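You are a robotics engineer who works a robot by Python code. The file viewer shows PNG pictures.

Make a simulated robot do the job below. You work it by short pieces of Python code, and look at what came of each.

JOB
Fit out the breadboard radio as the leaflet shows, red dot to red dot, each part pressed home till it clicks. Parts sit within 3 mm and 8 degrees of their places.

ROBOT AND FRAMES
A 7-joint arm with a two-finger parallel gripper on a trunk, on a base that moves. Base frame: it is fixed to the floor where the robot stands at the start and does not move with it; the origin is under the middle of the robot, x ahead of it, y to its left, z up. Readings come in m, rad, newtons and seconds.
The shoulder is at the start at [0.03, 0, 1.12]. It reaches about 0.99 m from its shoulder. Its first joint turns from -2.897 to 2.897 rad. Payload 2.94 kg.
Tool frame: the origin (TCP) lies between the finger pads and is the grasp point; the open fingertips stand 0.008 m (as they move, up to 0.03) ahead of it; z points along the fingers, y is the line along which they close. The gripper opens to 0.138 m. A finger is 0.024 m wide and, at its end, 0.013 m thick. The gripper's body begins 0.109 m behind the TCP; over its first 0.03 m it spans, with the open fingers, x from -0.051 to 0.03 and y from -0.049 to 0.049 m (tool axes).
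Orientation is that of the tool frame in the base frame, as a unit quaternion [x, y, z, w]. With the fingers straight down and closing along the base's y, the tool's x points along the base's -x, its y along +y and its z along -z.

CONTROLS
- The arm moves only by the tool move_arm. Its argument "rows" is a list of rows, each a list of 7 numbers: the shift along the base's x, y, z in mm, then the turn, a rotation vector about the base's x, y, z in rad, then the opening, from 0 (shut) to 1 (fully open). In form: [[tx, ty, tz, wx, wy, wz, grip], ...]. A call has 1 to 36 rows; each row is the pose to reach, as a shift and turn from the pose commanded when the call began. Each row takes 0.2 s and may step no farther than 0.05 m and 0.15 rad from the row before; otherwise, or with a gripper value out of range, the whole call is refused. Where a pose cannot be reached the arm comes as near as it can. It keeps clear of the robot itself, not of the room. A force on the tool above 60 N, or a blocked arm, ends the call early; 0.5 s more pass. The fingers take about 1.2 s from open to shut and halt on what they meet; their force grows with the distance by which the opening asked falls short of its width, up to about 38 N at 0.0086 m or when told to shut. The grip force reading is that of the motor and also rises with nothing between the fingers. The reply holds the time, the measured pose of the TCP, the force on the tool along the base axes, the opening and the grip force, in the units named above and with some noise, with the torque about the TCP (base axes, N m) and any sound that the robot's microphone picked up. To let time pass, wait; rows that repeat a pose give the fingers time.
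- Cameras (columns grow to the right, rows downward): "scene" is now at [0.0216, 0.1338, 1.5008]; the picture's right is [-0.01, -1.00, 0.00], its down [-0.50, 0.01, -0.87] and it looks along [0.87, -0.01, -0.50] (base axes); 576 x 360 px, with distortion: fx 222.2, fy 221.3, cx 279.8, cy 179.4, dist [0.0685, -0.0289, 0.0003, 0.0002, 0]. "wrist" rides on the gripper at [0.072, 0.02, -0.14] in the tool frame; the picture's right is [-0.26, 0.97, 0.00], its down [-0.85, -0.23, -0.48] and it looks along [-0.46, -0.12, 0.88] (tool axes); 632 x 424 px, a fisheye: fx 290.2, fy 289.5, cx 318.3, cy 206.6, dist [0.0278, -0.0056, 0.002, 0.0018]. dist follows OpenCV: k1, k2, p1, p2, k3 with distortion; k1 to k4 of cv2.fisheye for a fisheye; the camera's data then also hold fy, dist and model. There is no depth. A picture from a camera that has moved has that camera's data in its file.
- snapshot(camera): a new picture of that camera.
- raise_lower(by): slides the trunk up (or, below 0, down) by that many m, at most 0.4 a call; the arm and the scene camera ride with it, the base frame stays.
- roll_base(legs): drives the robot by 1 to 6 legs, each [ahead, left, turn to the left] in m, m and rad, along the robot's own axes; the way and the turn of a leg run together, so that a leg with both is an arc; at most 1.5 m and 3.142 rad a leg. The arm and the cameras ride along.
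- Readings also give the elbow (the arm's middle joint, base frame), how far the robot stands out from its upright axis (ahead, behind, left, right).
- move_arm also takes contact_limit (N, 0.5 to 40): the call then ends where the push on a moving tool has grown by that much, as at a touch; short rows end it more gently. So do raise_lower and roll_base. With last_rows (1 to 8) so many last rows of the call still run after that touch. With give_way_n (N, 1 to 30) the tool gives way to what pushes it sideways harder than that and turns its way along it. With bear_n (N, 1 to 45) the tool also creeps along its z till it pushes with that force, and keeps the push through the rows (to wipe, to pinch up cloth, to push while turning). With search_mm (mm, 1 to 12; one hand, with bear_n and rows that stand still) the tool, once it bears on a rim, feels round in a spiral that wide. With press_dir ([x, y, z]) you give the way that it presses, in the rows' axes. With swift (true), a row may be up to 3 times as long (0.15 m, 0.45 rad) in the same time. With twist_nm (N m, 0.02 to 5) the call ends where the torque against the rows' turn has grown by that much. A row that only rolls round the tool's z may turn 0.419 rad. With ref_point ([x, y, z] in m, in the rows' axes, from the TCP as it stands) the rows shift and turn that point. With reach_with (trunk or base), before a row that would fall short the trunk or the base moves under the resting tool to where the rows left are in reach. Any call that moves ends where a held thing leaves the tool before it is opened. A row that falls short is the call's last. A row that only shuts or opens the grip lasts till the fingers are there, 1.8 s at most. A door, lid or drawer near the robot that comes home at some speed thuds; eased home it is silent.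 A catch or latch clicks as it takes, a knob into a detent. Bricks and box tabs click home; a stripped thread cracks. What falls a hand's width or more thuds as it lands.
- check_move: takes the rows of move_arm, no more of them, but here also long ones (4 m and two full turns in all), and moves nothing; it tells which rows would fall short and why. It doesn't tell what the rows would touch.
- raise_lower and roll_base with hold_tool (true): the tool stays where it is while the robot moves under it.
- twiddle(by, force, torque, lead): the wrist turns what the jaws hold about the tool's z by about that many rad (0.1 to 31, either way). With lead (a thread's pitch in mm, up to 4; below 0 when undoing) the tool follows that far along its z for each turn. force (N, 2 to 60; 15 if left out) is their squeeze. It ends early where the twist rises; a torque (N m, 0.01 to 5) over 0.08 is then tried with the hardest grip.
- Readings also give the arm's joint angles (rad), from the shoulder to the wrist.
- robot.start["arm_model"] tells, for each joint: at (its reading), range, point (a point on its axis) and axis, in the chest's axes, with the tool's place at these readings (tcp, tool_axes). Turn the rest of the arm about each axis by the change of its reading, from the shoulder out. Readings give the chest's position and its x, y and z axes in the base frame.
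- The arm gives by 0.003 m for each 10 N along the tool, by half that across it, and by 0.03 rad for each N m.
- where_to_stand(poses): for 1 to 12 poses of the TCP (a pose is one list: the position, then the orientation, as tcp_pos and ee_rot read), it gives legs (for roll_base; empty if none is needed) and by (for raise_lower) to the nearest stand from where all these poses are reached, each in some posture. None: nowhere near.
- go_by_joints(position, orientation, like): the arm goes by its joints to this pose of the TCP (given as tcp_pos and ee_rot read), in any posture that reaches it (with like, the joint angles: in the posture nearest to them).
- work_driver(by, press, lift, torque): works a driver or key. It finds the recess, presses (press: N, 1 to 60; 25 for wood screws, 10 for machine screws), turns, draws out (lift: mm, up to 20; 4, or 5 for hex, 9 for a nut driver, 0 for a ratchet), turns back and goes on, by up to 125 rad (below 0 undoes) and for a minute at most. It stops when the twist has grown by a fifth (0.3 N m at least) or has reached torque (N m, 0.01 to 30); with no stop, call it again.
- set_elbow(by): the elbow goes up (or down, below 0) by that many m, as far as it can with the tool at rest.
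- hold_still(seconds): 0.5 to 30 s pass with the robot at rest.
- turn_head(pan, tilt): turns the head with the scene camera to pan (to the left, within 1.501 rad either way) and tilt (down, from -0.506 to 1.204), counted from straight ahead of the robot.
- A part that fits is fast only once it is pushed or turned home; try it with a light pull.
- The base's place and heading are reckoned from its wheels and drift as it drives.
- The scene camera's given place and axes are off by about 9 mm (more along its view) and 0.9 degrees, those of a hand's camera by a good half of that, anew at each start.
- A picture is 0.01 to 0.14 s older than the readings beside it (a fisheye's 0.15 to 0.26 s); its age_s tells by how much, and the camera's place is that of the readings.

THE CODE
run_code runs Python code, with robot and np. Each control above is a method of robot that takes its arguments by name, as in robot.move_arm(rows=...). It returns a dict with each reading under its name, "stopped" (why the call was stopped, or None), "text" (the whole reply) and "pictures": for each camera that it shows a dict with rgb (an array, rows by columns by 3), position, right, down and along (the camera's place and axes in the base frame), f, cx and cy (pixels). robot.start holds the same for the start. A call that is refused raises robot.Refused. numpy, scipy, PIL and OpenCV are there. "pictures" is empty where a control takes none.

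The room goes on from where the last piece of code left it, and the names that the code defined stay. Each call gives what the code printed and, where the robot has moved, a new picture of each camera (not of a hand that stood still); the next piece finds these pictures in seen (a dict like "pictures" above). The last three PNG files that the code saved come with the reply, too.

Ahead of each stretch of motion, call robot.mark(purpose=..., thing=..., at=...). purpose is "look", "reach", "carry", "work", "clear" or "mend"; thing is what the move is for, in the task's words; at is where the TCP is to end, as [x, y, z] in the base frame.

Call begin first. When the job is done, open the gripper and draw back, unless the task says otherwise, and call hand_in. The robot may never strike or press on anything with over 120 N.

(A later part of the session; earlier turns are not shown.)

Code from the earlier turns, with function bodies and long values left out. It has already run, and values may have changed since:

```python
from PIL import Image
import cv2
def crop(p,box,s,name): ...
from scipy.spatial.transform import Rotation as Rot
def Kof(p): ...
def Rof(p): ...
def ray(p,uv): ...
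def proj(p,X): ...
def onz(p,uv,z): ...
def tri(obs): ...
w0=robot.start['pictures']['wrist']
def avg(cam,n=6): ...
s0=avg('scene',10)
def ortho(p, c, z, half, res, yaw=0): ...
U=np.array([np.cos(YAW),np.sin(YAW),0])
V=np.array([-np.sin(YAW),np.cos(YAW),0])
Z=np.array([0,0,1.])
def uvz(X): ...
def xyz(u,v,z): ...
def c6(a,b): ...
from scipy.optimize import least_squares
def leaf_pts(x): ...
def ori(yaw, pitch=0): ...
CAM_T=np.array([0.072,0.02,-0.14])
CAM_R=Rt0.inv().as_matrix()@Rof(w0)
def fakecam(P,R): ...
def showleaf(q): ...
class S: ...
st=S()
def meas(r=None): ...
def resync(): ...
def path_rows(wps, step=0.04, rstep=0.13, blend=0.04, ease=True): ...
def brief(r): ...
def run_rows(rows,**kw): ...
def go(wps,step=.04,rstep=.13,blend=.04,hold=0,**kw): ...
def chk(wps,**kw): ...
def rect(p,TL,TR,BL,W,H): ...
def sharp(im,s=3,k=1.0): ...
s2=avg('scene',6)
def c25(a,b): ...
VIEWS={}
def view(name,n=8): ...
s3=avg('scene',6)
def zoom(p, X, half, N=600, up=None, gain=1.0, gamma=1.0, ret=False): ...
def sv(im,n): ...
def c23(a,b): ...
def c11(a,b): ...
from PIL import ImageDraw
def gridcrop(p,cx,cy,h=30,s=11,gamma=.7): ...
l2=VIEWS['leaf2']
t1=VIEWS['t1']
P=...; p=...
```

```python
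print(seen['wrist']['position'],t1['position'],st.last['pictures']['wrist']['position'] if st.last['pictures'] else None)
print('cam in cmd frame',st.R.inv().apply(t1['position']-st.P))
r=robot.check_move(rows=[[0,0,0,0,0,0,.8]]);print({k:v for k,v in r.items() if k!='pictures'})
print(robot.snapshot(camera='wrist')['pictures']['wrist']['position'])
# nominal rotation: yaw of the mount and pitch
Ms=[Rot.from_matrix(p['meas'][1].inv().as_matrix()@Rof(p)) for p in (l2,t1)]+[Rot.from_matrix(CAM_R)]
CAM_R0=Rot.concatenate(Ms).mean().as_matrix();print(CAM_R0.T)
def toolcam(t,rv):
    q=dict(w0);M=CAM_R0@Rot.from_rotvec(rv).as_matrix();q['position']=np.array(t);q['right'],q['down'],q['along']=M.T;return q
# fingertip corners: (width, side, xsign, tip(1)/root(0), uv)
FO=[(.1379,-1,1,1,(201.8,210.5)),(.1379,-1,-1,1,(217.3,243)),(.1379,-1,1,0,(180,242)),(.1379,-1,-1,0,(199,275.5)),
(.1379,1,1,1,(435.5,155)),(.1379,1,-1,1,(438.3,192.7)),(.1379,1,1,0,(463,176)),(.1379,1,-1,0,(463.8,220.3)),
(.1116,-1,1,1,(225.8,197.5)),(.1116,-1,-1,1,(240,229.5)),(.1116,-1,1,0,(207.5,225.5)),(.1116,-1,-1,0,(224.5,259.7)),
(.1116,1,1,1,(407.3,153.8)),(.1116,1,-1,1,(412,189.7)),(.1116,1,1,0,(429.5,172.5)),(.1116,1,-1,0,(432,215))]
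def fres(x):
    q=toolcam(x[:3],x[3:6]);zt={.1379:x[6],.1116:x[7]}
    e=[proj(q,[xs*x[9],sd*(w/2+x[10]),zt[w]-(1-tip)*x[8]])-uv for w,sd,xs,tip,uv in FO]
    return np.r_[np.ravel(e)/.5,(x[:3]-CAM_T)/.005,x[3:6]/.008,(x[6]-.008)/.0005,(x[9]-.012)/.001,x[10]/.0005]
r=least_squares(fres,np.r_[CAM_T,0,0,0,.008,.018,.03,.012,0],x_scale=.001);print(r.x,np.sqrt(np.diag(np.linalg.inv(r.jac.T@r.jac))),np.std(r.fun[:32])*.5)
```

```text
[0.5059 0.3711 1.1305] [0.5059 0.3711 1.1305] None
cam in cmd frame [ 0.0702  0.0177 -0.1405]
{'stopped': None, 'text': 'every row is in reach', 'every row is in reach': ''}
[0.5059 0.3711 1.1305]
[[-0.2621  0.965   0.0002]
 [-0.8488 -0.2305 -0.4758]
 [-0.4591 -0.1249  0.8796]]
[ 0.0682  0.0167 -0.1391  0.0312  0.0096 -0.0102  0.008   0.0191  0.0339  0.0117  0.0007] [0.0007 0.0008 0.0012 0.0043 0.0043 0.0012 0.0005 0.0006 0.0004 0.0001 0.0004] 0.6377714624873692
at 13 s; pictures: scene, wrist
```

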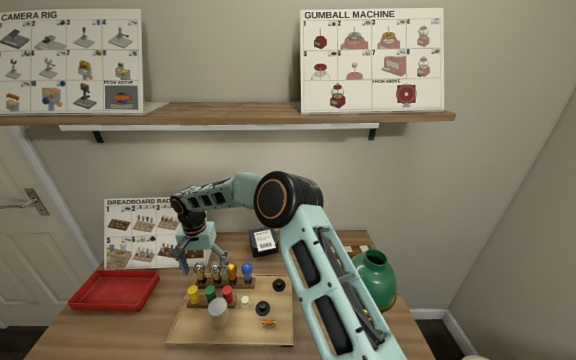

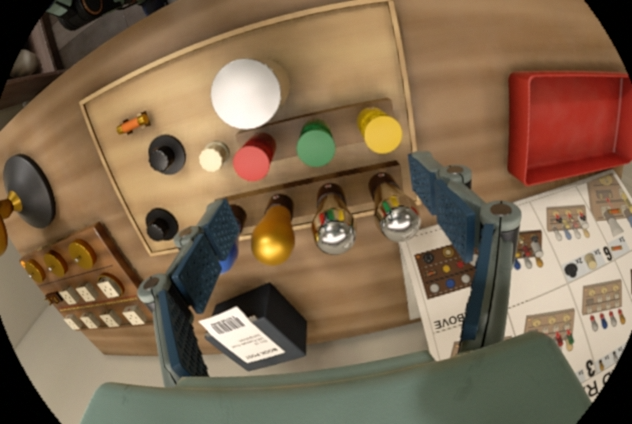

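```python
def c11b(a,b): return (180+(a+.5)/11-.5,250+(b+.5)/11-.5)
for n,a,b in [('y',(142,437),(881,308)),('g',(330,436),(726,339)),('r',(517,436),(579,375)),('can',(413,622),(565,216)),('ck',(717,543),(485,367)),('gold',(570,196),(628,560)),('gdot',(577,368),(634,457)),('s2dot',(403,368),(755,428)),('s1dot',(236,368),(878,403)),('rackFL',(183,398),(918,378))]:
    X,e=tri([(s3,c11b(*a)),(t1,c23(*b))]);print(n,uvz(X),e)
print(uvz(onz(s3,c11b(740,197),.89)),uvz(onz(s3,c11b(570,196),.89)))
for v in (-.34,-.565): print(robot.check_move(rows=[[float(x) for x in np.r_[(xyz(.91,v,.92)-st.P)*1000,(ori(0,np.radians(20))*st.R.inv()).as_rotvec(),.5]]])['text'])
```

```text
y [0.7065 0.1335 0.8561] [array([-2.4,  1.3]), array([-6. ,  5.9])]
g [0.7033 0.0691 0.8572] [array([-1.4,  1.4]), array([-2.8,  5.3])]
r [0.6988 0.0056 0.8623] [array([-0.7,  1.1]), array([-1.2,  3.8])]
can [0.6324 0.0243 0.8737] [array([-1.6,  1.5]), array([-3.3,  5.8])]
ck [ 0.6923 -0.0565  0.8152] [array([-0.5,  0.9]), array([-0.7,  2.4])]
gold [0.7864 0.0003 0.8721] [array([ 0. , -0.1]), array([ 0. , -0.3])]
gdot [0.7658 0.0014 0.8059] [array([-0.1,  0.3]), array([-0.2,  0.8])]
s2dot [0.7732 0.0676 0.7953] [array([-0.6,  0.8]), array([-0.8,  2.5])]
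s1dot [0.7851 0.1363 0.7791] [array([-1.4,  1.2]), array([-2.5,  4.1])]
rackFL [0.7827 0.1611 0.7651] [array([-2.4,  1.5]), array([-4.8,  5.3])]
[ 0.7693 -0.0622  0.89  ] [ 0.7715 -0.004   0.89  ]
every row is in reach
every row is in reach
at 13 s; pictures: scene, wrist
```

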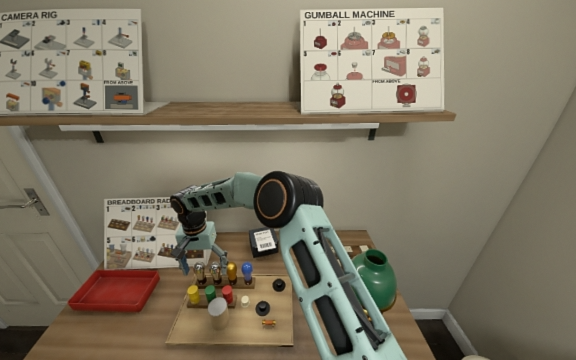

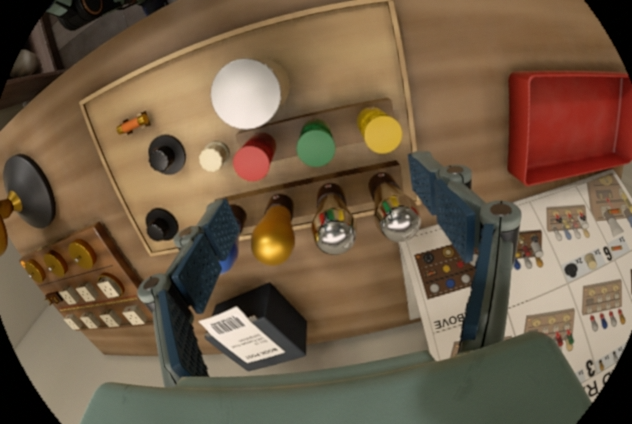

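```python
PIT=np.radians(20)
P=xyz(.755,-.06,.985)
robot.mark(purpose='reach',thing='blue valve',at=list(map(float,P)))
r=go([(P,ori(0,PIT),.42)])
t2=view('t2'); s4=avg('scene',6)
crop(t2,(0,0,632,424),2.3,'a.png')
```

```text
t 14.3 stop None | uvz [ 0.7555 -0.062   0.9855] err mm [ 0.5 -2.   0.5] rot err [ 0.002  0.004 -0.003] | F [-0.7, 0.7, -0.4] T [0.03, -0.04, 0.02] w 0.0587 gf 0.1
   q [-0.187, 0.747, 0.433, 1.689, -0.857, 0.593, 1.15] elbow [ 0.4638 -0.2452  1.4647] chest [ 0.1736 -0.3086  1.2203]
   >> joints allow a turn about the tool's z of: [3.316, -4.363]
at 14 s; pictures: scene, wrist, a.png
```

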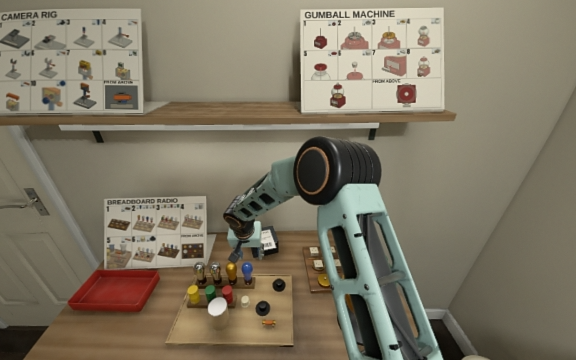

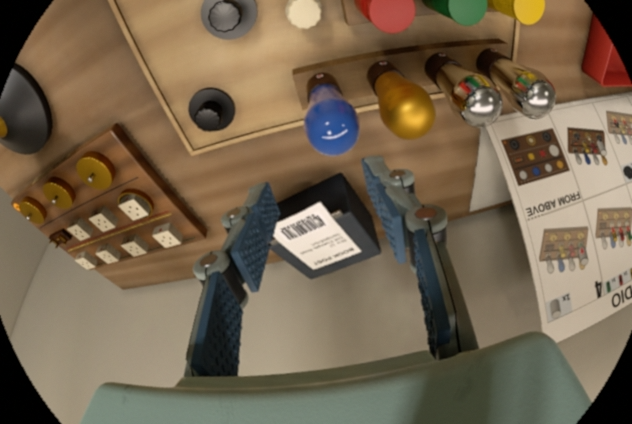

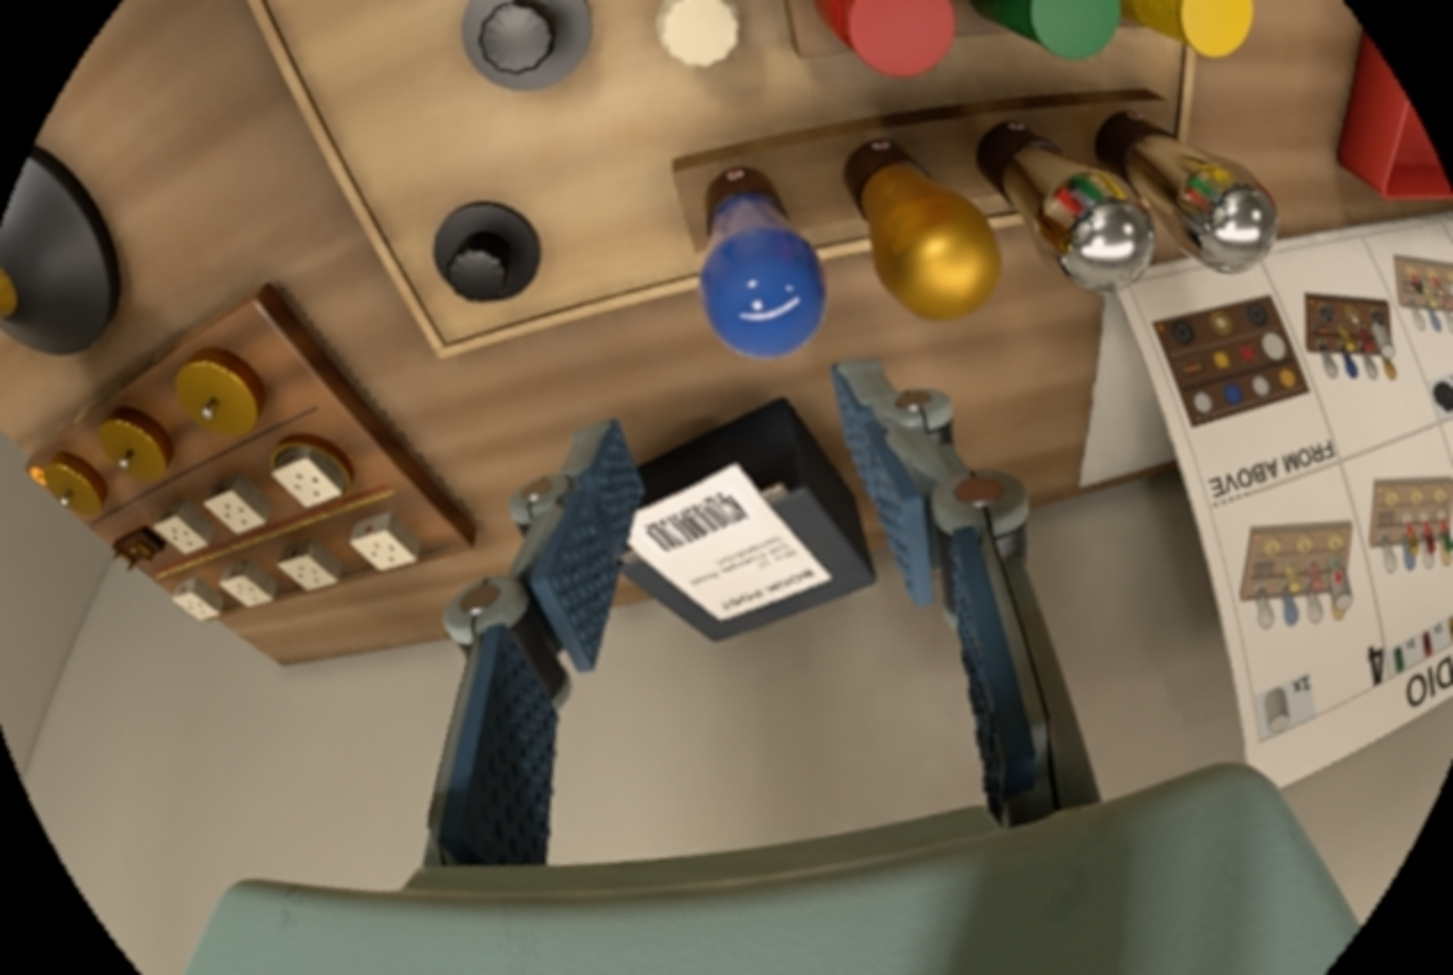

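```python
HE=dict(t=np.array([.070,.018,-.1395]),rv=np.array([.015,.005,-.008]))
def prior_pose(p):
    Pm,Rm=p['meas'];Pc,Rc=p['cmd']
    if 'raw' not in p: p['raw']=(p['position'].copy(),Rof(p))
    R2=Rot.from_matrix(p['raw'][1]@CAM_R0.T)
    R=Rot.concatenate([Rm,R2]).mean()
    P2=p['raw'][0]-R.apply(CAM_T)
    return ((Pm+P2+Pc)/3 if np.linalg.norm(Pc-Pm)>1e-6 else (Pm+P2)/2),R
def setcam(p,P=None,R=None):
    if P is None: P,R=p['pose'] if 'pose' in p else prior_pose(p)
    M=R.as_matrix()@CAM_R0@Rot.from_rotvec(HE['rv']).as_matrix()
    p['position']=P+R.apply(HE['t']);p['right'],p['down'],p['along']=M.T;p['pose']=(P,R);return p
for p in VIEWS.values(): prior_pose(p);setcam(p)
def gray(p):
    if 'gray' not in p: p['gray']=np.sqrt(p['rgbf'].mean(2)+2).astype(np.float32)
    return p['gray']
def basis(n):
    n=n/np.linalg.norm(n);a=np.cross(n,V);a/=np.linalg.norm(a);return a,np.cross(n,a)
def patch(p,X,n,h,res):
    e1,e2=basis(n);a,b=np.meshgrid(np.arange(-h,h+1)*res,np.arange(-h,h+1)*res)
    uv=proj(p,X+a.reshape(-1,1)*e1+b.reshape(-1,1)*e2).astype(np.float32)
    return cv2.remap(gray(p),uv[:,0].reshape(a.shape),uv[:,1].reshape(a.shape),cv2.INTER_CUBIC),uv
def match(pr,p,X,n,size,search):
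    res=size/14;h=14;sh=int(search/res)+2
    T,_=patch(pr,X,n,h,res);I,uv=patch(p,X,n,h+sh,res)
    c=proj(p,X)
    if not(6<c[0]<626 and 6<c[1]<400): return None,0
    m=cv2.matchTemplate(I,T,cv2.TM_CCOEFF_NORMED);_,mx,_,(x,y)=cv2.minMaxLoc(m)
    if x in(0,2*sh) or y in(0,2*sh): return None,0
    w=m[y-1:y+2,x-1:x+2].astype(float)
    g=np.array([w[1,2]-w[1,0],w[2,1]-w[0,1]])/2
    H=np.array([[w[1,2]+w[1,0]-2*w[1,1],(w[2,2]+w[0,0]-w[0,2]-w[2,0])/4],[0,w[2,1]+w[0,1]-2*w[1,1]]]);H[1,0]=H[0,1]
    ev=np.linalg.eigvalsh(-H)
    if ev[0]<ev[1]*.08: return None,0
    d=-np.linalg.solve(H,g);e1,e2=basis(n)
    return proj(p,X+(x-sh+d[0])*res*e1+(y-sh+d[1])*res*e2),mx
man={'trayBR':((350,586),(443,353)),'bFL':((222,516),(262,293)),'s1':((304,728),(384,548)),'s2':((247,734),(306,569)),'s3':((201,739),(243,587)),'s4':((162,744),(194,603)),'c1':((248,664),(307,480)),'c2':((194,675),(233,510)),'c3':((153,684),(177,534)),'k1':((176,597),(209,411)),'k2':((116,617),(124,460)),'k3':((70,630),(63,496)),'gdot':((634,457),(882,146)),'s2dot':((755,428),(1016,127)),'s1dot':((878,403),(1138,116)),'rackFL':((918,378),(1167,99)),'ck':((485,367),(699,30)),'lab1':((545,704),(735,463)),'lab2':((654,808),(831,577)),'lab3':((567,834),(727,619)),'tBR':((236,813),(283,665)),'lfA':((952,578),(1155,322)),'lfB':((984,687),(1196,427))}
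PT={}
for k,(a,b) in man.items():
    X,e=tri([(t1,c23(*a)),(t2,c23(*b))]);PT[k]=X;print(k,uvz(X),e)
sv(np.hstack([gridcrop(t2,260,210,40,9),gridcrop(t2,380,185,40,9)]),'b.png')
```

```text
trayBR [ 0.7943 -0.2078  0.8187] [array([0. , 0.2]), array([-0.1, -0.2])]
bFL [ 0.7198 -0.2736  0.8276] [array([0.4, 0.9]), array([-0.6, -1.1])]
s1 [ 0.8789 -0.2924  0.8611] [array([-0. ,  0.1]), array([-0. , -0.2])]
s2 [ 0.8762 -0.3547  0.8663] [array([ 0. , -0.3]), array([0. , 0.3])]
s3 [ 0.8788 -0.4216  0.8671] [array([ 0. , -0.5]), array([0.1, 0.7])]
s4 [ 0.8729 -0.468   0.8776] [array([ 0.1, -0.9]), array([0.1, 1.1])]
c1 [ 0.8172 -0.3044  0.8573] [array([0. , 0.1]), array([-0. , -0.1])]
c2 [ 0.8131 -0.36    0.8676] [array([-0. , -0.1]), array([0. , 0.1])]
c3 [ 0.8135 -0.4169  0.8721] [array([-0. , -0.3]), array([0.1, 0.4])]
k1 [ 0.7464 -0.308   0.8727] [array([0.1, 0.5]), array([-0.3, -0.6])]
k2 [ 0.7457 -0.381   0.882 ] [array([0.1, 0.3]), array([-0.2, -0.4])]
k3 [ 0.7444 -0.4504  0.8887] [array([0.1, 0.4]), array([-0.2, -0.5])]
gdot [0.7444 0.0153 0.8417] [array([-0.1, -0.3]), array([0.1, 0.3])]
s2dot [0.7471 0.075  0.8374] [array([0.1, 0.3]), array([-0.1, -0.4])]
s1dot [0.7476 0.1346 0.8401] [array([0.1, 0.2]), array([-0. , -0.2])]
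rackFL [0.744  0.1574 0.8304] [array([0.1, 0.5]), array([-0.1, -0.5])]
ck [ 0.6834 -0.0423  0.8351] [array([0.3, 0.6]), array([-0.3, -0.8])]
lab1 [ 0.8651 -0.0772  0.8745] [array([0., 0.]), array([-0., -0.])]
lab2 [ 0.9674 -0.0459  0.8812] [array([-0. ,  0.2]), array([-0. , -0.2])]
lab3 [ 0.9772 -0.111   0.8889] [array([ 0. , -0.1]), array([0. , 0.1])]
tBR [ 1.0065 -0.5179  0.8479] [array([ 0.1, -0.4]), array([-0. ,  0.5])]
lfA [0.8647 0.1606 0.8396] [array([0.3, 2. ]), array([-0.3, -2.1])]
lfB [0.8961 0.1616 0.8942] [array([0.1, 0.6]), array([-0.1, -0.6])]
at 14 s; pictures: b.png
```

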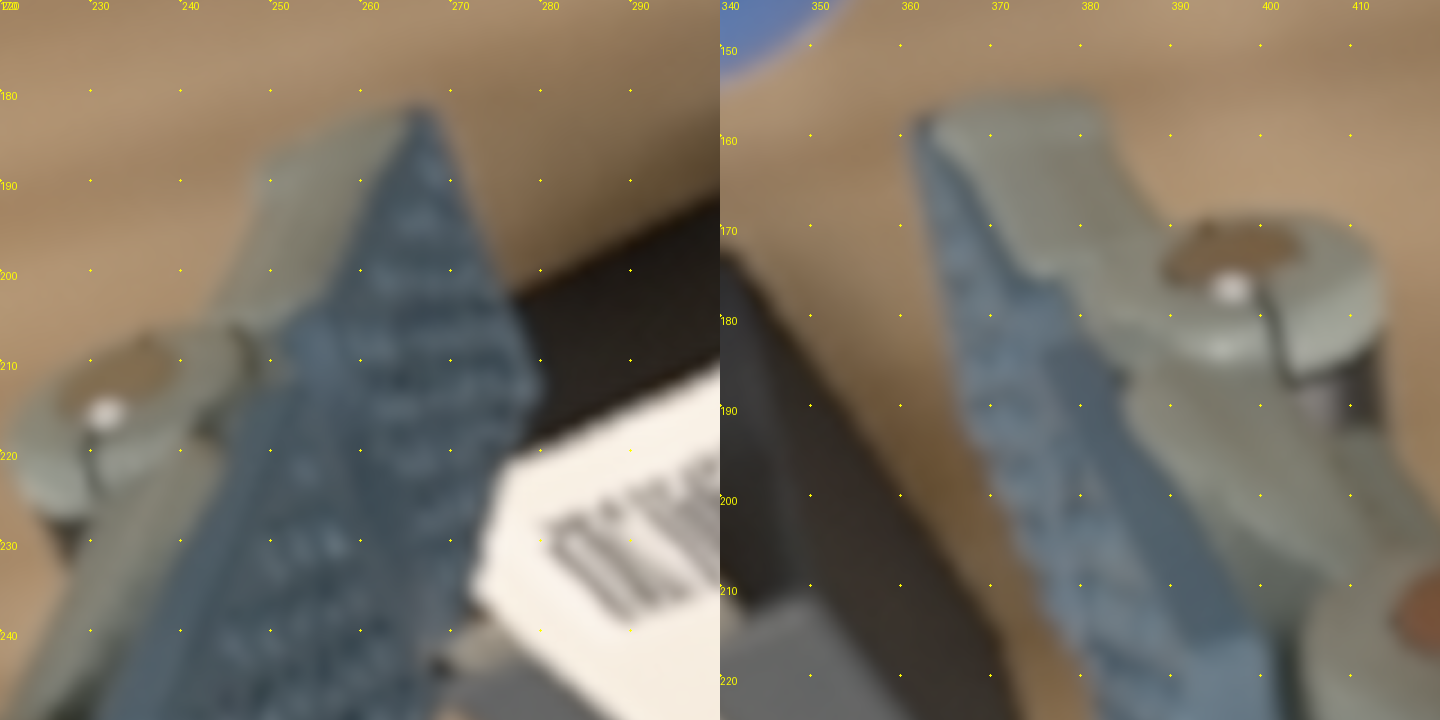

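```python
FO+=[(.0587,-1,1,1,(268.2,181.2)),(.0587,-1,-1,1,(280.8,213)),(.0587,-1,1,0,(257.3,203.8)),(.0587,1,1,1,(360.8,158)),(.0587,1,-1,1,(367,191.5)),(.0587,1,1,0,(372.5,177))]
OBS={}  # name -> {view:(uv,sigma)}
for k,(a,b) in man.items(): OBS[k]={'t1':(np.array(c23(*a)),.7),'t2':(np.array(c23(*b)),.7)}
del OBS['lfA']
# leaflet plane from corners in leaf2 and FROM ABOVE corners
l2=VIEWS['leaf2']
for k,a,b,c in [('fa1',(414,251),(502,139.5),(121,52)),('fa2',(427.5,298.5),(519.5,185.3),(115,104))]:
    X,e=tri([(t1,a),(t2,b),(l2,c)]);print(uvz(X),e);PT[k]=X
nL=-np.cos(.52)*U+np.sin(.52)*Z;XL=(PT['fa1']+PT['fa2'])/2
def onplane(p,uv,X0,n):
    d=ray(p,uv);return p['position']+d*((X0-p['position'])@n)/(d@n)
m=np.zeros((424,632),np.uint8);cv2.fillPoly(m,[np.array([(130,25),(290,55),(430,115),(390,300),(215,295),(220,205),(150,235),(92,280)])],255)
cs=cv2.goodFeaturesToTrack(gray(l2),120,.02,9,mask=m,blockSize=5)[:,0]
cnt=0
for i,c in enumerate(cs):
    X=onplane(l2,c,XL,nL);o={'leaf2':(c.astype(float),.3)}
    for vn in('t1','t2'):
        uv,sc=match(l2,VIEWS[vn],X,nL,.016,.02)
        if sc>.88:o[vn]=(uv,.3)
    if len(o)>1: OBS['L%d'%i]=o;PT['L%d'%i]=X;cnt+=len(o)==3
print(len(OBS),cnt)
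for k in ['s1','s2','s3','s4','c1','c2','c3','lab1','lab2','lab3','trayBR','ck']:
    X=onz(t2,OBS[k]['t2'][0],PT[k][2]);uv,sc=match(t2,t1,X,Z,.02 if k!='ck' else .014,.008);print(k,sc,None if uv is None else uv-OBS[k]['t1'][0])
    if sc>.85: OBS[k]['t1']=(uv,.25);OBS[k]['t2']=(OBS[k]['t2'][0],.25)
```

```text
[0.8638 0.1593 0.845 ] [array([0.1, 4.2]), array([1.2, 0.2]), array([ 1.3, -5.6])]
[0.9021 0.1648 0.8895] [array([1.6, 0.4]), array([-0.9, -0.2]), array([-0.8, -0.7])]
94 17
s1 0.9777308702468872 [1.3726 0.7398]
s2 0.9846338629722595 [1.0635 0.0785]
s3 0.980786144733429 [ 0.3709 -0.3957]
s4 0.9807733297348022 [ 0.7721 -0.7289]
c1 0.9748212695121765 [ 0.2465 -0.0039]
c2 0.9849960803985596 [ 0.4591 -0.1972]
c3 0.9761936068534851 [ 0.0476 -0.4751]
lab1 0.9383636713027954 [-0.679   0.1709]
lab2 0.9926724433898926 [0.6289 0.2366]
lab3 0.9879193305969238 [2.4967 0.1227]
trayBR 0.9204356670379639 [-1.0649 -0.1709]
ck 0.6774653196334839 [-1.6064 -0.3795]
at 14 s; pictures: none, as the robot has not moved
```

```python
from scipy.sparse import lil_matrix
KF=dict(f=290.2,fy=289.5,cx=318.3,cy=206.6,k=np.array([0.0278,-0.0056,0.002,0.0018]))
def fproj(c,intr=(0,0,0,0)):
    r=np.hypot(c[:,0],c[:,1]);th=np.arctan2(r,c[:,2]);k=KF['k']
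    td=th*(1+(k[0]+intr[3])*th**2+k[1]*th**4+k[2]*th**6+k[3]*th**8);s=td/np.maximum(r,1e-12)*(1+intr[0])
    return np.c_[c[:,0]*s*KF['f']+KF['cx']+intr[1]*290,c[:,1]*s*KF['fy']+KF['cy']+intr[2]*290]
EQZ=[['s1','s2','s3','s4','c1','c2','c3'],['k1','k2','k3'],['gdot','s2dot','s1dot']]
def BA(views,intr_sig=1e-5,use_f=True,apply=True,verbose=True):
    names=[k for k in OBS if sum(v in views for v in OBS[k])>=2]
    ni={k:i for i,k in enumerate(names)};vi={k:i for i,k in enumerate(views)}
    O=[(ni[k],vi[v],*OBS[k][v][0],OBS[k][v][1]) for k in names for v in OBS[k] if v in views];O=np.array(O)
    oi=O[:,0].astype(int);ov=O[:,1].astype(int)
    pr=[prior_pose(VIEWS[v]) for v in views];P0=np.array([a for a,b in pr]);R0s=Rot.concatenate([b for a,b in pr])
    ws=sorted({f[0] for f in FO},reverse=True);F=np.array([(ws.index(f[0]),*f[:4],*f[4]) for f in FO])
    nv=len(views);nf=len(ws)+4
    def unpack(x):
        return x[:3],x[3:6],x[6:10],x[10:10+nf],x[10+nf:10+nf+6*nv].reshape(nv,6),x[10+nf+6*nv:].reshape(-1,3)
    def res(x,parts=False):
        t,rv,intr,fp,dp,X=unpack(x)
        Mc=CAM_R0@Rot.from_rotvec(rv).as_matrix()
        Rs=(Rot.from_rotvec(dp[:,3:])*R0s).as_matrix();C=P0+dp[:,:3]+Rs@t;M=Rs@Mc
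        c=np.einsum('ni,nij->nj',X[oi]-C[ov],M[ov]);e=(fproj(c,intr)-O[:,2:4])/O[:,4:5]
        Xf=np.c_[F[:,3]*fp[1]+fp[3],F[:,2]*(F[:,1]/2+fp[2]),fp[4+F[:,0].astype(int)]-(1-F[:,4])*fp[0]]
        ef=(fproj((Xf-t)@Mc,intr)-F[:,5:7])/(.8 if use_f else 100)
        if parts: return e*O[:,4:5],ef*.8
        n2=(e**2).sum(1,keepdims=True);e=e*np.sqrt(np.log1p(n2/4+1e-12)/(n2/4+1e-12))
        ez=[(X[ni[k],2]-np.mean([X[ni[j],2] for j in g if j in ni]))/.0003 for g in EQZ for k in g if k in ni]
        return np.r_[e.ravel(),ef.ravel(),ez,(t-CAM_T)/.004,rv/.008,intr/intr_sig,(fp[4]-.008)/.001,(fp[1]-.012)/.001,fp[2]/.0007,fp[3]/.001,dp[:,:3].ravel()/.0007,dp[:,3:].ravel()/.0018]
    x0=np.r_[HE['t'],HE['rv'],np.zeros(4),.034,.012,0,0,[.008]+[.025]*(len(ws)-1),np.zeros(6*nv),np.ravel([PT[k] for k in names])]
    r=least_squares(res,x0,x_scale=.001,max_nfev=40)
    t,rv,intr,fp,dp,X=unpack(r.x);sd=np.sqrt(np.diag(np.linalg.pinv(r.jac.T@r.jac)))
    e,ef=res(r.x,True)
    print('cost',round(r.cost,1),'t',t,sd[:3],'rv',rv,sd[3:6],'intr',intr,'\n fp',fp,'med px',np.median(np.hypot(*e.T)).round(2),'finger rms',ef.std().round(2))
    if verbose: print(dp)
    if apply:
        HE['t']=t;HE['rv']=rv
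        for i,v in enumerate(views): setcam(VIEWS[v],P0[i]+dp[i,:3],Rot.from_rotvec(dp[i,3:])*R0s[i])
        for k in names: PT[k]=X[ni[k]]
    return {k:X[ni[k]] for k in names},[(names[a],views[b],np.round(c,1)) for a,b,c in zip(oi,ov,e) if np.hypot(*c)>1.2]
vs=['leaf2','t1','t2']
X,bad=BA(vs,use_f=False,apply=False);print(uvz(X['s1']),uvz(X['gdot']))
X,bad=BA(vs,intr_sig=.005,apply=False);print(uvz(X['s1']),uvz(X['gdot']))
X,bad=BA(vs);print(bad)
for k in man:
    if k in X: print(k,uvz(X[k]))
```

```text
cost 12.6 t [ 0.0708  0.0213 -0.1392] [0.0013 0.0025 0.0024] rv [ 0.0063  0.0099 -0.0126] [0.0043 0.0036 0.003 ] intr [ 0. -0.  0. -0.] 
 fp [ 0.0352  0.012   0.     -0.      0.008   0.0174  0.028 ] med px 0.04 finger rms 0.03
[[-0.     -0.     -0.0001 -0.0003 -0.0001 -0.0004]
 [-0.0002 -0.     -0.0002  0.0028  0.0008  0.0019]
 [ 0.0002  0.      0.0003 -0.0019 -0.0003 -0.0018]]
[ 0.9032 -0.311   0.8439] [0.7484 0.0192 0.8368]
cost 40.6 t [ 0.0696  0.0173 -0.1394] [0.001  0.0005 0.0013] rv [ 0.0148  0.0029 -0.0084] [0.0036 0.0037 0.0013] intr [-0.0008 -0.0053  0.0064  0.0014] 
 fp [0.0336 0.0118 0.0007 0.0001 0.007  0.0179 0.0286] med px 0.04 finger rms 0.8
[[-0.0004 -0.0004 -0.0004  0.0006  0.0014 -0.0015]
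 [ 0.0004  0.0006  0.0001  0.0029 -0.0005  0.0026]
 [-0.     -0.0002  0.0003 -0.0026 -0.0004 -0.0018]]
[ 0.8987 -0.3139  0.8399] [0.7456 0.0162 0.8362]
cost 43.6 t [ 0.0702  0.0179 -0.139 ] [0.0008 0.0004 0.0011] rv [ 0.0164  0.0056 -0.0081] [0.0033 0.0024 0.0013] intr [ 0. -0.  0.  0.] 
 fp [0.0334 0.0118 0.0007 0.0001 0.0069 0.0178 0.0285] med px 0.04 finger rms 0.85
[[-0.0004 -0.0005 -0.0004  0.0011  0.0012 -0.0014]
 [ 0.0004  0.0007  0.0001  0.0032  0.0003  0.0024]
 [ 0.0001 -0.0002  0.0003 -0.0034 -0.0011 -0.0017]]
[]
trayBR [ 0.7967 -0.2116  0.8136]
bFL [ 0.7242 -0.2865  0.8139]
s1 [ 0.8993 -0.3151  0.841 ]
s2 [ 0.9012 -0.3901  0.8411]
s3 [ 0.9041 -0.4653  0.8411]
s4 [ 0.9091 -0.5391  0.8411]
c1 [ 0.8288 -0.3234  0.841 ]
c2 [ 0.8325 -0.3987  0.8411]
c3 [ 0.8363 -0.4708  0.8411]
k1 [ 0.7546 -0.3297  0.8558]
k2 [ 0.7587 -0.4249  0.8558]
k3 [ 0.7612 -0.5185  0.8558]
gdot [0.7466 0.0156 0.8355]
s2dot [0.7477 0.0756 0.8354]
s1dot [0.7493 0.1365 0.8355]
rackFL [0.7455 0.1595 0.826 ]
ck [ 0.6842 -0.0428  0.8309]
lab1 [ 0.868  -0.0784  0.871 ]
lab2 [ 0.9769 -0.0468  0.8743]
lab3 [ 0.9977 -0.116   0.8753]
tBR [ 1.0366 -0.5599  0.826 ]
lfB [0.9002 0.1641 0.8901]
at 14 s; pictures: none, as the robot has not moved
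```

```python
def contour_col(p,X,half,fn,N=500):
    zv=zoom(p,X,half,N,ret=True);f=zv['rgb'].astype(np.float32)
    m=fn(f[...,0],f[...,1],f[...,2]).astype(np.uint8)
    cs,_=cv2.findContours(m,cv2.RETR_EXTERNAL,cv2.CHAIN_APPROX_NONE)
    c=max(cs,key=lambda c:cv2.pointPolygonTest(c,(N/2,N/2),True))[:,0]
    return zv,c
def circ(C,r,n=72,ax=None):
    a=np.linspace(0,2*np.pi,n);e1,e2=(U,V) if ax is None else basis(ax)
    return C+r*(np.cos(a)[:,None]*e1+np.sin(a)[:,None]*e2)
def draw(zv,X,col=(0,255,0),dots=True):
    uv=np.atleast_2d(proj(zv,X))
    if dots:
        for a in uv: cv2.circle(zv['rgb'],(int(a[0]*16),int(a[1]*16)),16,col,-1,cv2.LINE_AA,4)
    else: cv2.polylines(zv['rgb'],[(uv*16).astype(np.int32)],False,col,1,cv2.LINE_AA,4)
ims=[]
for p,v in[(t1,.0156),(t2,.0156),(t2,-.0445)]:
    zv=zoom(p,xyz(.76,v,.875),(.035,.06),460,ret=True,gamma=.75);ims.append(zv)
sv(np.hstack([z['rgb'] for z in ims]),'a.png')
```

```text
at 14 s; pictures: a.png
```

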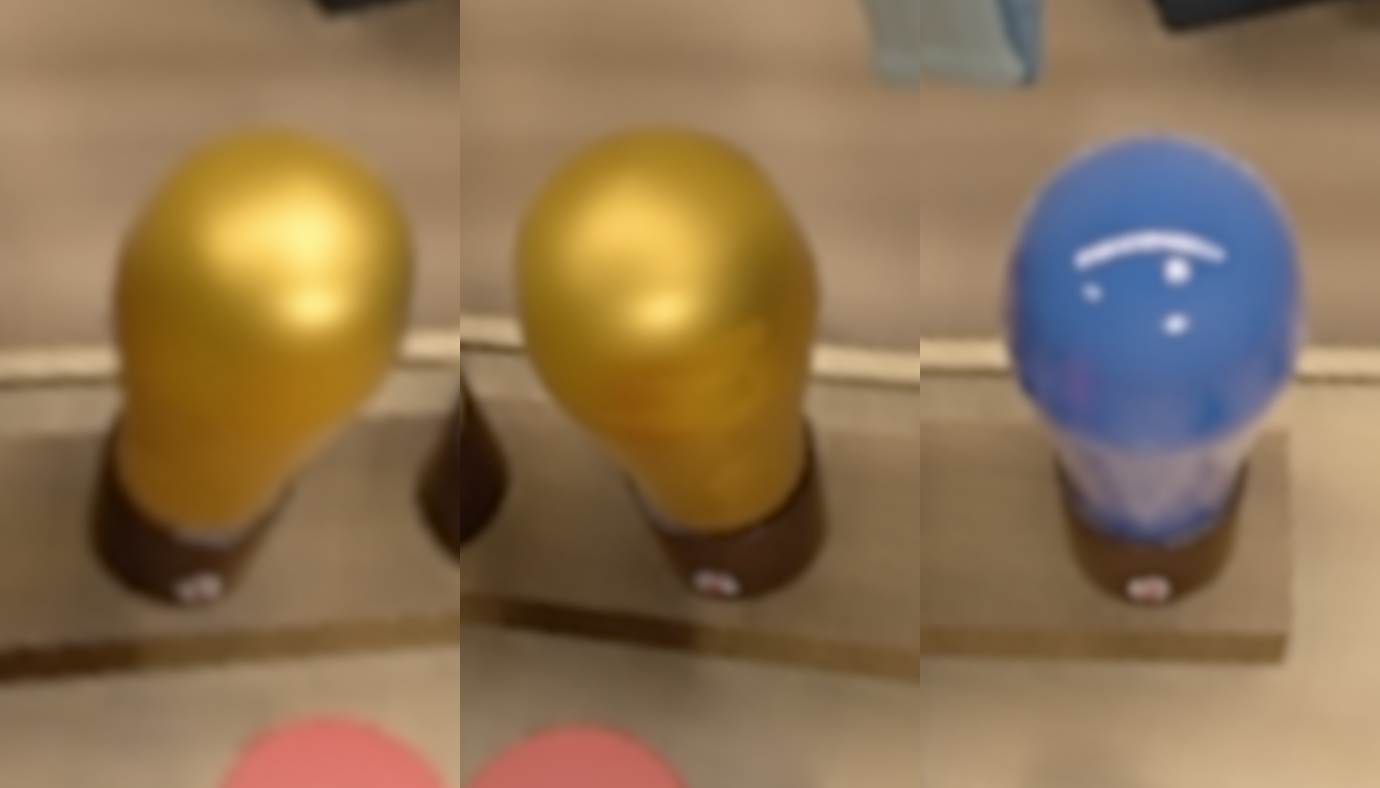

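```python
def dense(prof,dz=.0003):
    prof=np.array(prof,float);out=[]
    for a,b in zip(prof,prof[1:]):
        out.append(np.linspace(a,b,25))
    return np.vstack(out)
def silh(zv,C,prof,ax=Z):
    m=np.zeros(zv['rgb'].shape[:2],np.uint8);prev=None
    for r,z in prof:
        c=proj(zv,circ(C+z*ax,max(r,1e-5),72,ax))
        if prev is not None: cv2.fillConvexPoly(m,cv2.convexHull((np.vstack([prev,c])*16).astype(np.int32)),1,shift=4)
        prev=c
    c=max(cv2.findContours(m,cv2.RETR_EXTERNAL,cv2.CHAIN_APPROX_NONE)[0],key=len)[:,0].astype(float)
    return c
def edges_along(zv,c,rng,stepn=12,thr=0.8,closed=True):
    from scipy.ndimage import gaussian_filter1d as gf
    cs=gf(c,4,axis=0,mode='wrap' if closed else 'nearest');tg=np.gradient(cs,axis=0);nr=np.c_[tg[:,1],-tg[:,0]];nr/=np.linalg.norm(nr,axis=1)[:,None]+1e-9
    im=zv['clean'];out=[];s=np.arange(-rng-3,rng+4)
    for i in range(0,len(c),stepn):
        q=(c[i]+s[:,None]*nr[i]).astype(np.float32)
        v=cv2.remap(im,q[None,:,0],q[None,:,1],cv2.INTER_LINEAR)[0]
        g=np.linalg.norm(gf(v,2,axis=0,order=1),axis=1)[3:-3];j=g.argmax()
        if 0<j<len(g)-1 and g[j]>thr:
            o=(g[j-1]-g[j+1])/(2*(g[j-1]+g[j+1]-2*g[j]));out.append(c[i]+(s[j+3]+o)*nr[i])
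    return np.array(out)
def mkz(p,X,half,N=460,**kw):
    zv=zoom(p,X,half,N,ret=True,**kw);zv['clean']=zoom(p,X,half,N,up=kw.get('up')).astype(np.float32);return zv
def raydist(o,d,C,prof,ax=Z):
    pr=dense(prof);t=(pr[None,:,1]-(o-C)@ax)/(d@ax)[:,None]
    X=o-C+t[...,None]*d[:,None,:]-pr[None,:,1,None]*ax
    return (np.linalg.norm(X,axis=2)-pr[None,:,0]).min(1)
def vprof(x):
    rb,hb,rn,hn,rm,hm,H,e=x
    a=np.linspace(0,np.pi/2,9)[1:]
    return [(rb,0),(rb,hb),(rn,hb+1e-5),(rn+.0005,hn),(rm,hm)]+[(rm*np.cos(t)**e if t<1.57 else 0,hm+(H-hm)*np.sin(t)) for t in a]
zs=[mkz(p,xyz(.76,v,.875),(.035,.06),gamma=.75) for p,v in[(t1,.0156),(t2,.0156),(t2,-.0445)]]
x=np.array([.7616,.0156,.826,.760,-.0445,.015,.022,.013,.035,.019,.062,.085,1.0])
Cs=lambda x:[xyz(*x[:3]),xyz(*x[:3]),xyz(x[3],x[4],x[2])]
for it,rng in enumerate((25,14,8)):
    E=[edges_along(z,silh(z,C,vprof(x[5:])),rng) for z,C in zip(zs,Cs(x))]
    Ds=[ray(z,e) for z,e in zip(zs,E)]
    f=lambda x:np.r_[np.concatenate([raydist(z['position'],d,C,vprof(x[5:])) for z,d,C in zip(zs,Ds,Cs(x))])/.0002,(x[8]-.035)/.005]
    r=least_squares(f,x,loss='soft_l1',x_scale=[.001]*12+[.05],diff_step=1e-5);x=r.x;print(x,np.median(abs(r.fun))*.2)
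for z,C,e in zip(zs,Cs(x),E):
    for a in silh(z,C,vprof(x[5:]))[::5]: z['rgb'][int(a[1]),int(a[0])]=(0,255,0)
    for a in e: cv2.circle(z['rgb'],(int(a[0]),int(a[1])),1,(255,0,0),-1)
sv(np.hstack([z['rgb'] for z in zs]),'a.png')
VP=x[5:].copy();CBLUE=Cs(x)[2];CGOLD=Cs(x)[0]
print('blue dot',uvz(onz(zs[2],(1149-920,588),.8355)))
```

```text
[ 0.7623  0.0152  0.8258  0.76   -0.0448  0.0152  0.0229  0.0147  0.0394  0.0207  0.0666  0.0714  1.3442] 0.5405302418454682
[ 0.7623  0.0152  0.8253  0.7611 -0.0448  0.0153  0.0236  0.0147  0.0396  0.0211  0.0694  0.0684  1.3711] 0.3306088112502402
[ 0.7623  0.0151  0.8253  0.7612 -0.0448  0.0153  0.0266  0.0146  0.039   0.0212  0.0702  0.0684  1.3711] 0.342259006808252
blue dot [ 0.7441 -0.0444  0.8355]
at 14 s; pictures: a.png
```

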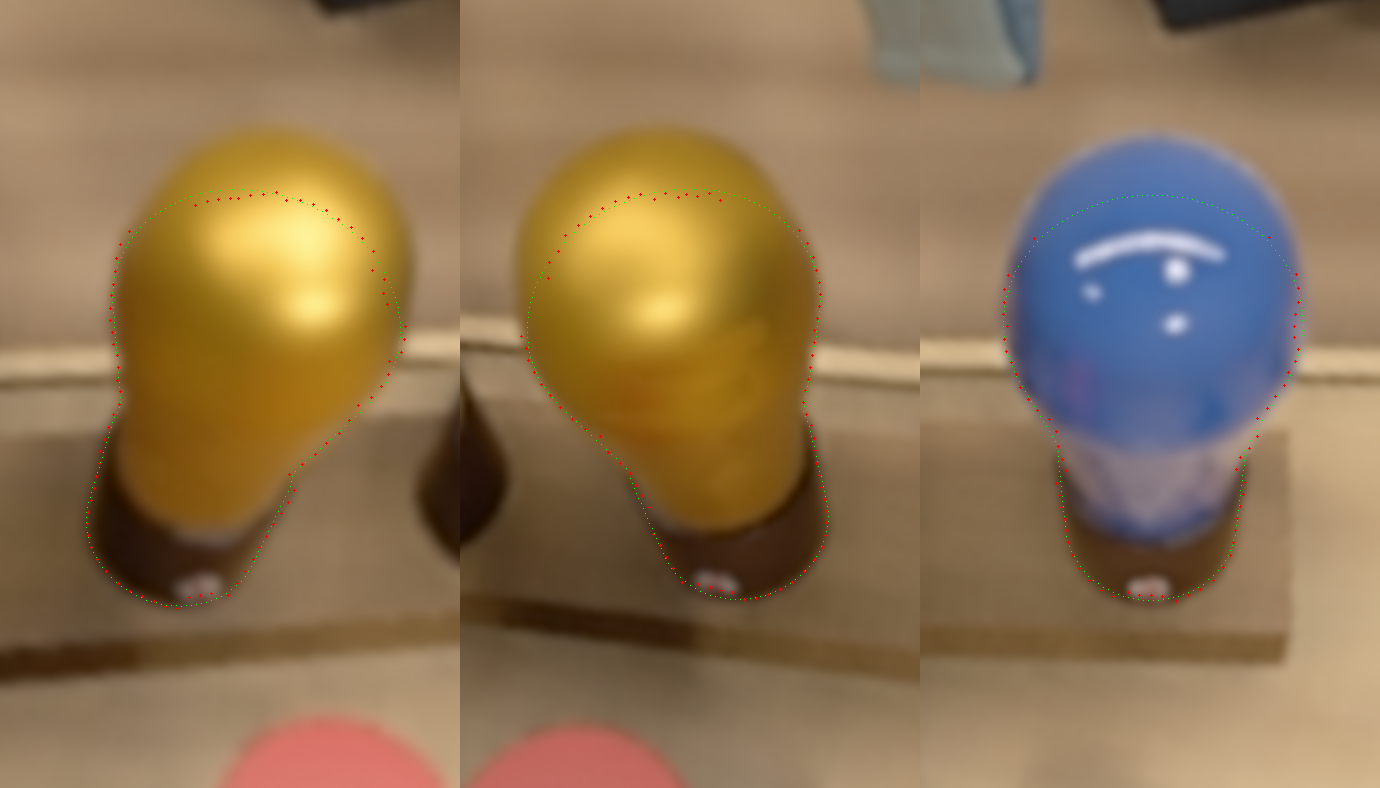

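```python
x=np.array([.7623,.0151,.8253,.7608,-.0448,.015,.025,.0142,.039,.0205,.072,.101,1.0])
for it,rng in enumerate((16,10,8)):
    E=[edges_along(z,silh(z,C,vprof(x[5:])),rng) for z,C in zip(zs,Cs(x))]
    Ds=[ray(z,e) for z,e in zip(zs,E)]
    f=lambda x:np.r_[np.concatenate([raydist(z['position'],d,C,vprof(x[5:])) for z,d,C in zip(zs,Ds,Cs(x))])/.0002,(x[8]-.035)/.005]
    r=least_squares(f,x,loss='soft_l1',x_scale=[.001]*12+[.05],diff_step=1e-5);x=r.x;print(x,np.median(abs(r.fun))*.2)
for z,C,e in zip(zs,Cs(x),E):
    z['rgb']=z['clean'].astype(np.uint8)
    for a in silh(z,C,vprof(x[5:]))[::5]: z['rgb'][int(a[1]),int(a[0])]=(0,255,0)
    for a in e: cv2.circle(z['rgb'],(int(a[0]),int(a[1])),1,(255,0,0),-1)
sv(np.hstack([z['rgb'] for z in zs]),'a.png')
VP=x[5:].copy();CBLUE=Cs(x)[2];CGOLD=Cs(x)[0]
# finger outline in the tool frame (on the side face x=+0.012)
tc=toolcam(HE['t'],HE['rv'])
for n,uv in [('tip out',(382,156)),('distal out',(389,170)),('knuckle1 c',(397,173.5)),('knuckle1 out',(413.5,177)),('knuckle2 c',(425.5,214)),('knuckle2 out',(446,219)),('midpad start',(376,184)),('midpad end',(392,217)),('L midpad end',(235,249.5))]:
    print(n,onplane(tc,uv,np.array([.012,0,0]),np.array([1.,0,0])))
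```

```text
[ 0.7625  0.0151  0.825   0.7605 -0.0448  0.0152  0.0272  0.0138  0.0353  0.021   0.0699  0.0951  0.4006] 0.22224318215750827
[ 0.7625  0.0151  0.825   0.7605 -0.0449  0.0153  0.027   0.0139  0.0355  0.0211  0.0704  0.0964  0.4987] 0.2169440727368558
[ 0.7624  0.0151  0.8252  0.7604 -0.0449  0.0153  0.0261  0.0138  0.0343  0.021   0.0699  0.0953  0.4246] 0.21302554431947007
tip out [0.012  0.0416 0.0223]
distal out [ 0.012   0.0405 -0.0008]
knuckle1 c [ 0.012   0.0431 -0.0074]
knuckle1 out [ 0.012   0.0492 -0.0157]
knuckle2 c [ 0.012   0.0437 -0.0493]
knuckle2 out [ 0.012   0.0494 -0.0556]
midpad start [ 0.012   0.0311 -0.0139]
midpad end [ 0.012   0.0315 -0.0459]
L midpad end [ 0.012  -0.0326 -0.0445]
at 14 s; pictures: a.png
```

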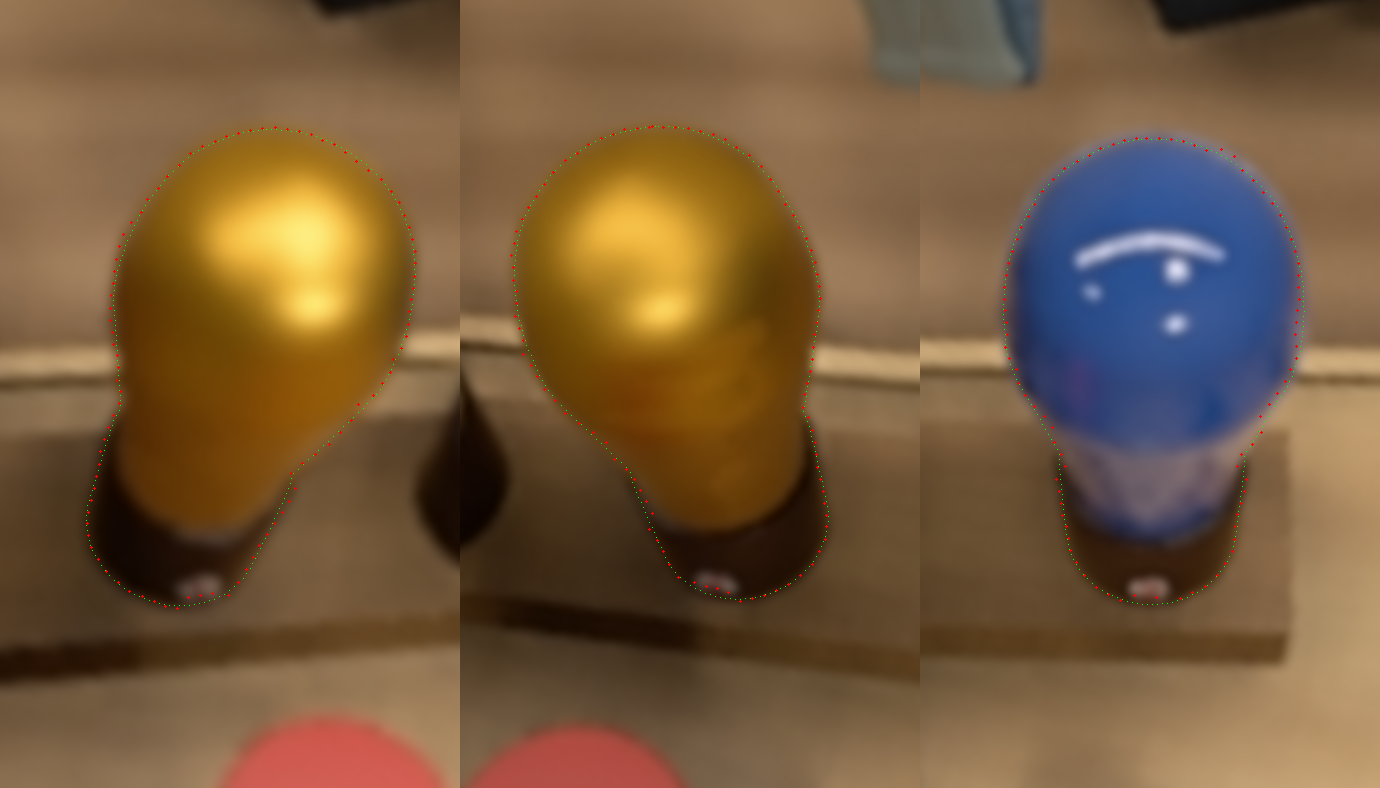

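```python
RACKYAW=np.radians(-1.4);BYAW=np.radians(2.5);GY=np.radians(-45)
def tcp_for(G,R,off=.013): return G-R.apply([0,0,off])
RG=ori(RACKYAW+GY,PIT)
PG=tcp_for(CBLUE+Z*.071,RG)
robot.mark(purpose='reach',thing='blue valve',at=list(map(float,PG)))
r=go([(PG+Z*.055,RG,.42)])
t3=setcam(view('t3'))
crop(t3,(0,0,632,424),2.3,'a.png')
```

```text
t 16.3 stop None | uvz [ 0.7581 -0.0423  0.9634] err mm [ 0.8 -0.7 -0. ] rot err [ 0.     0.    -0.003] | F [0.4, -0.4, -1.0] T [-0.03, 0.01, -0.01] w 0.0587 gf 0.2
   q [-0.456, 0.913, 0.244, 1.368, -0.686, 0.937, 1.84] elbow [ 0.4751 -0.1687  1.4101] chest [ 0.1735 -0.3088  1.2197]
   >> joints allow a turn about the tool's z of: [2.094, -5.061]
at 16 s; pictures: scene, wrist, a.png
```

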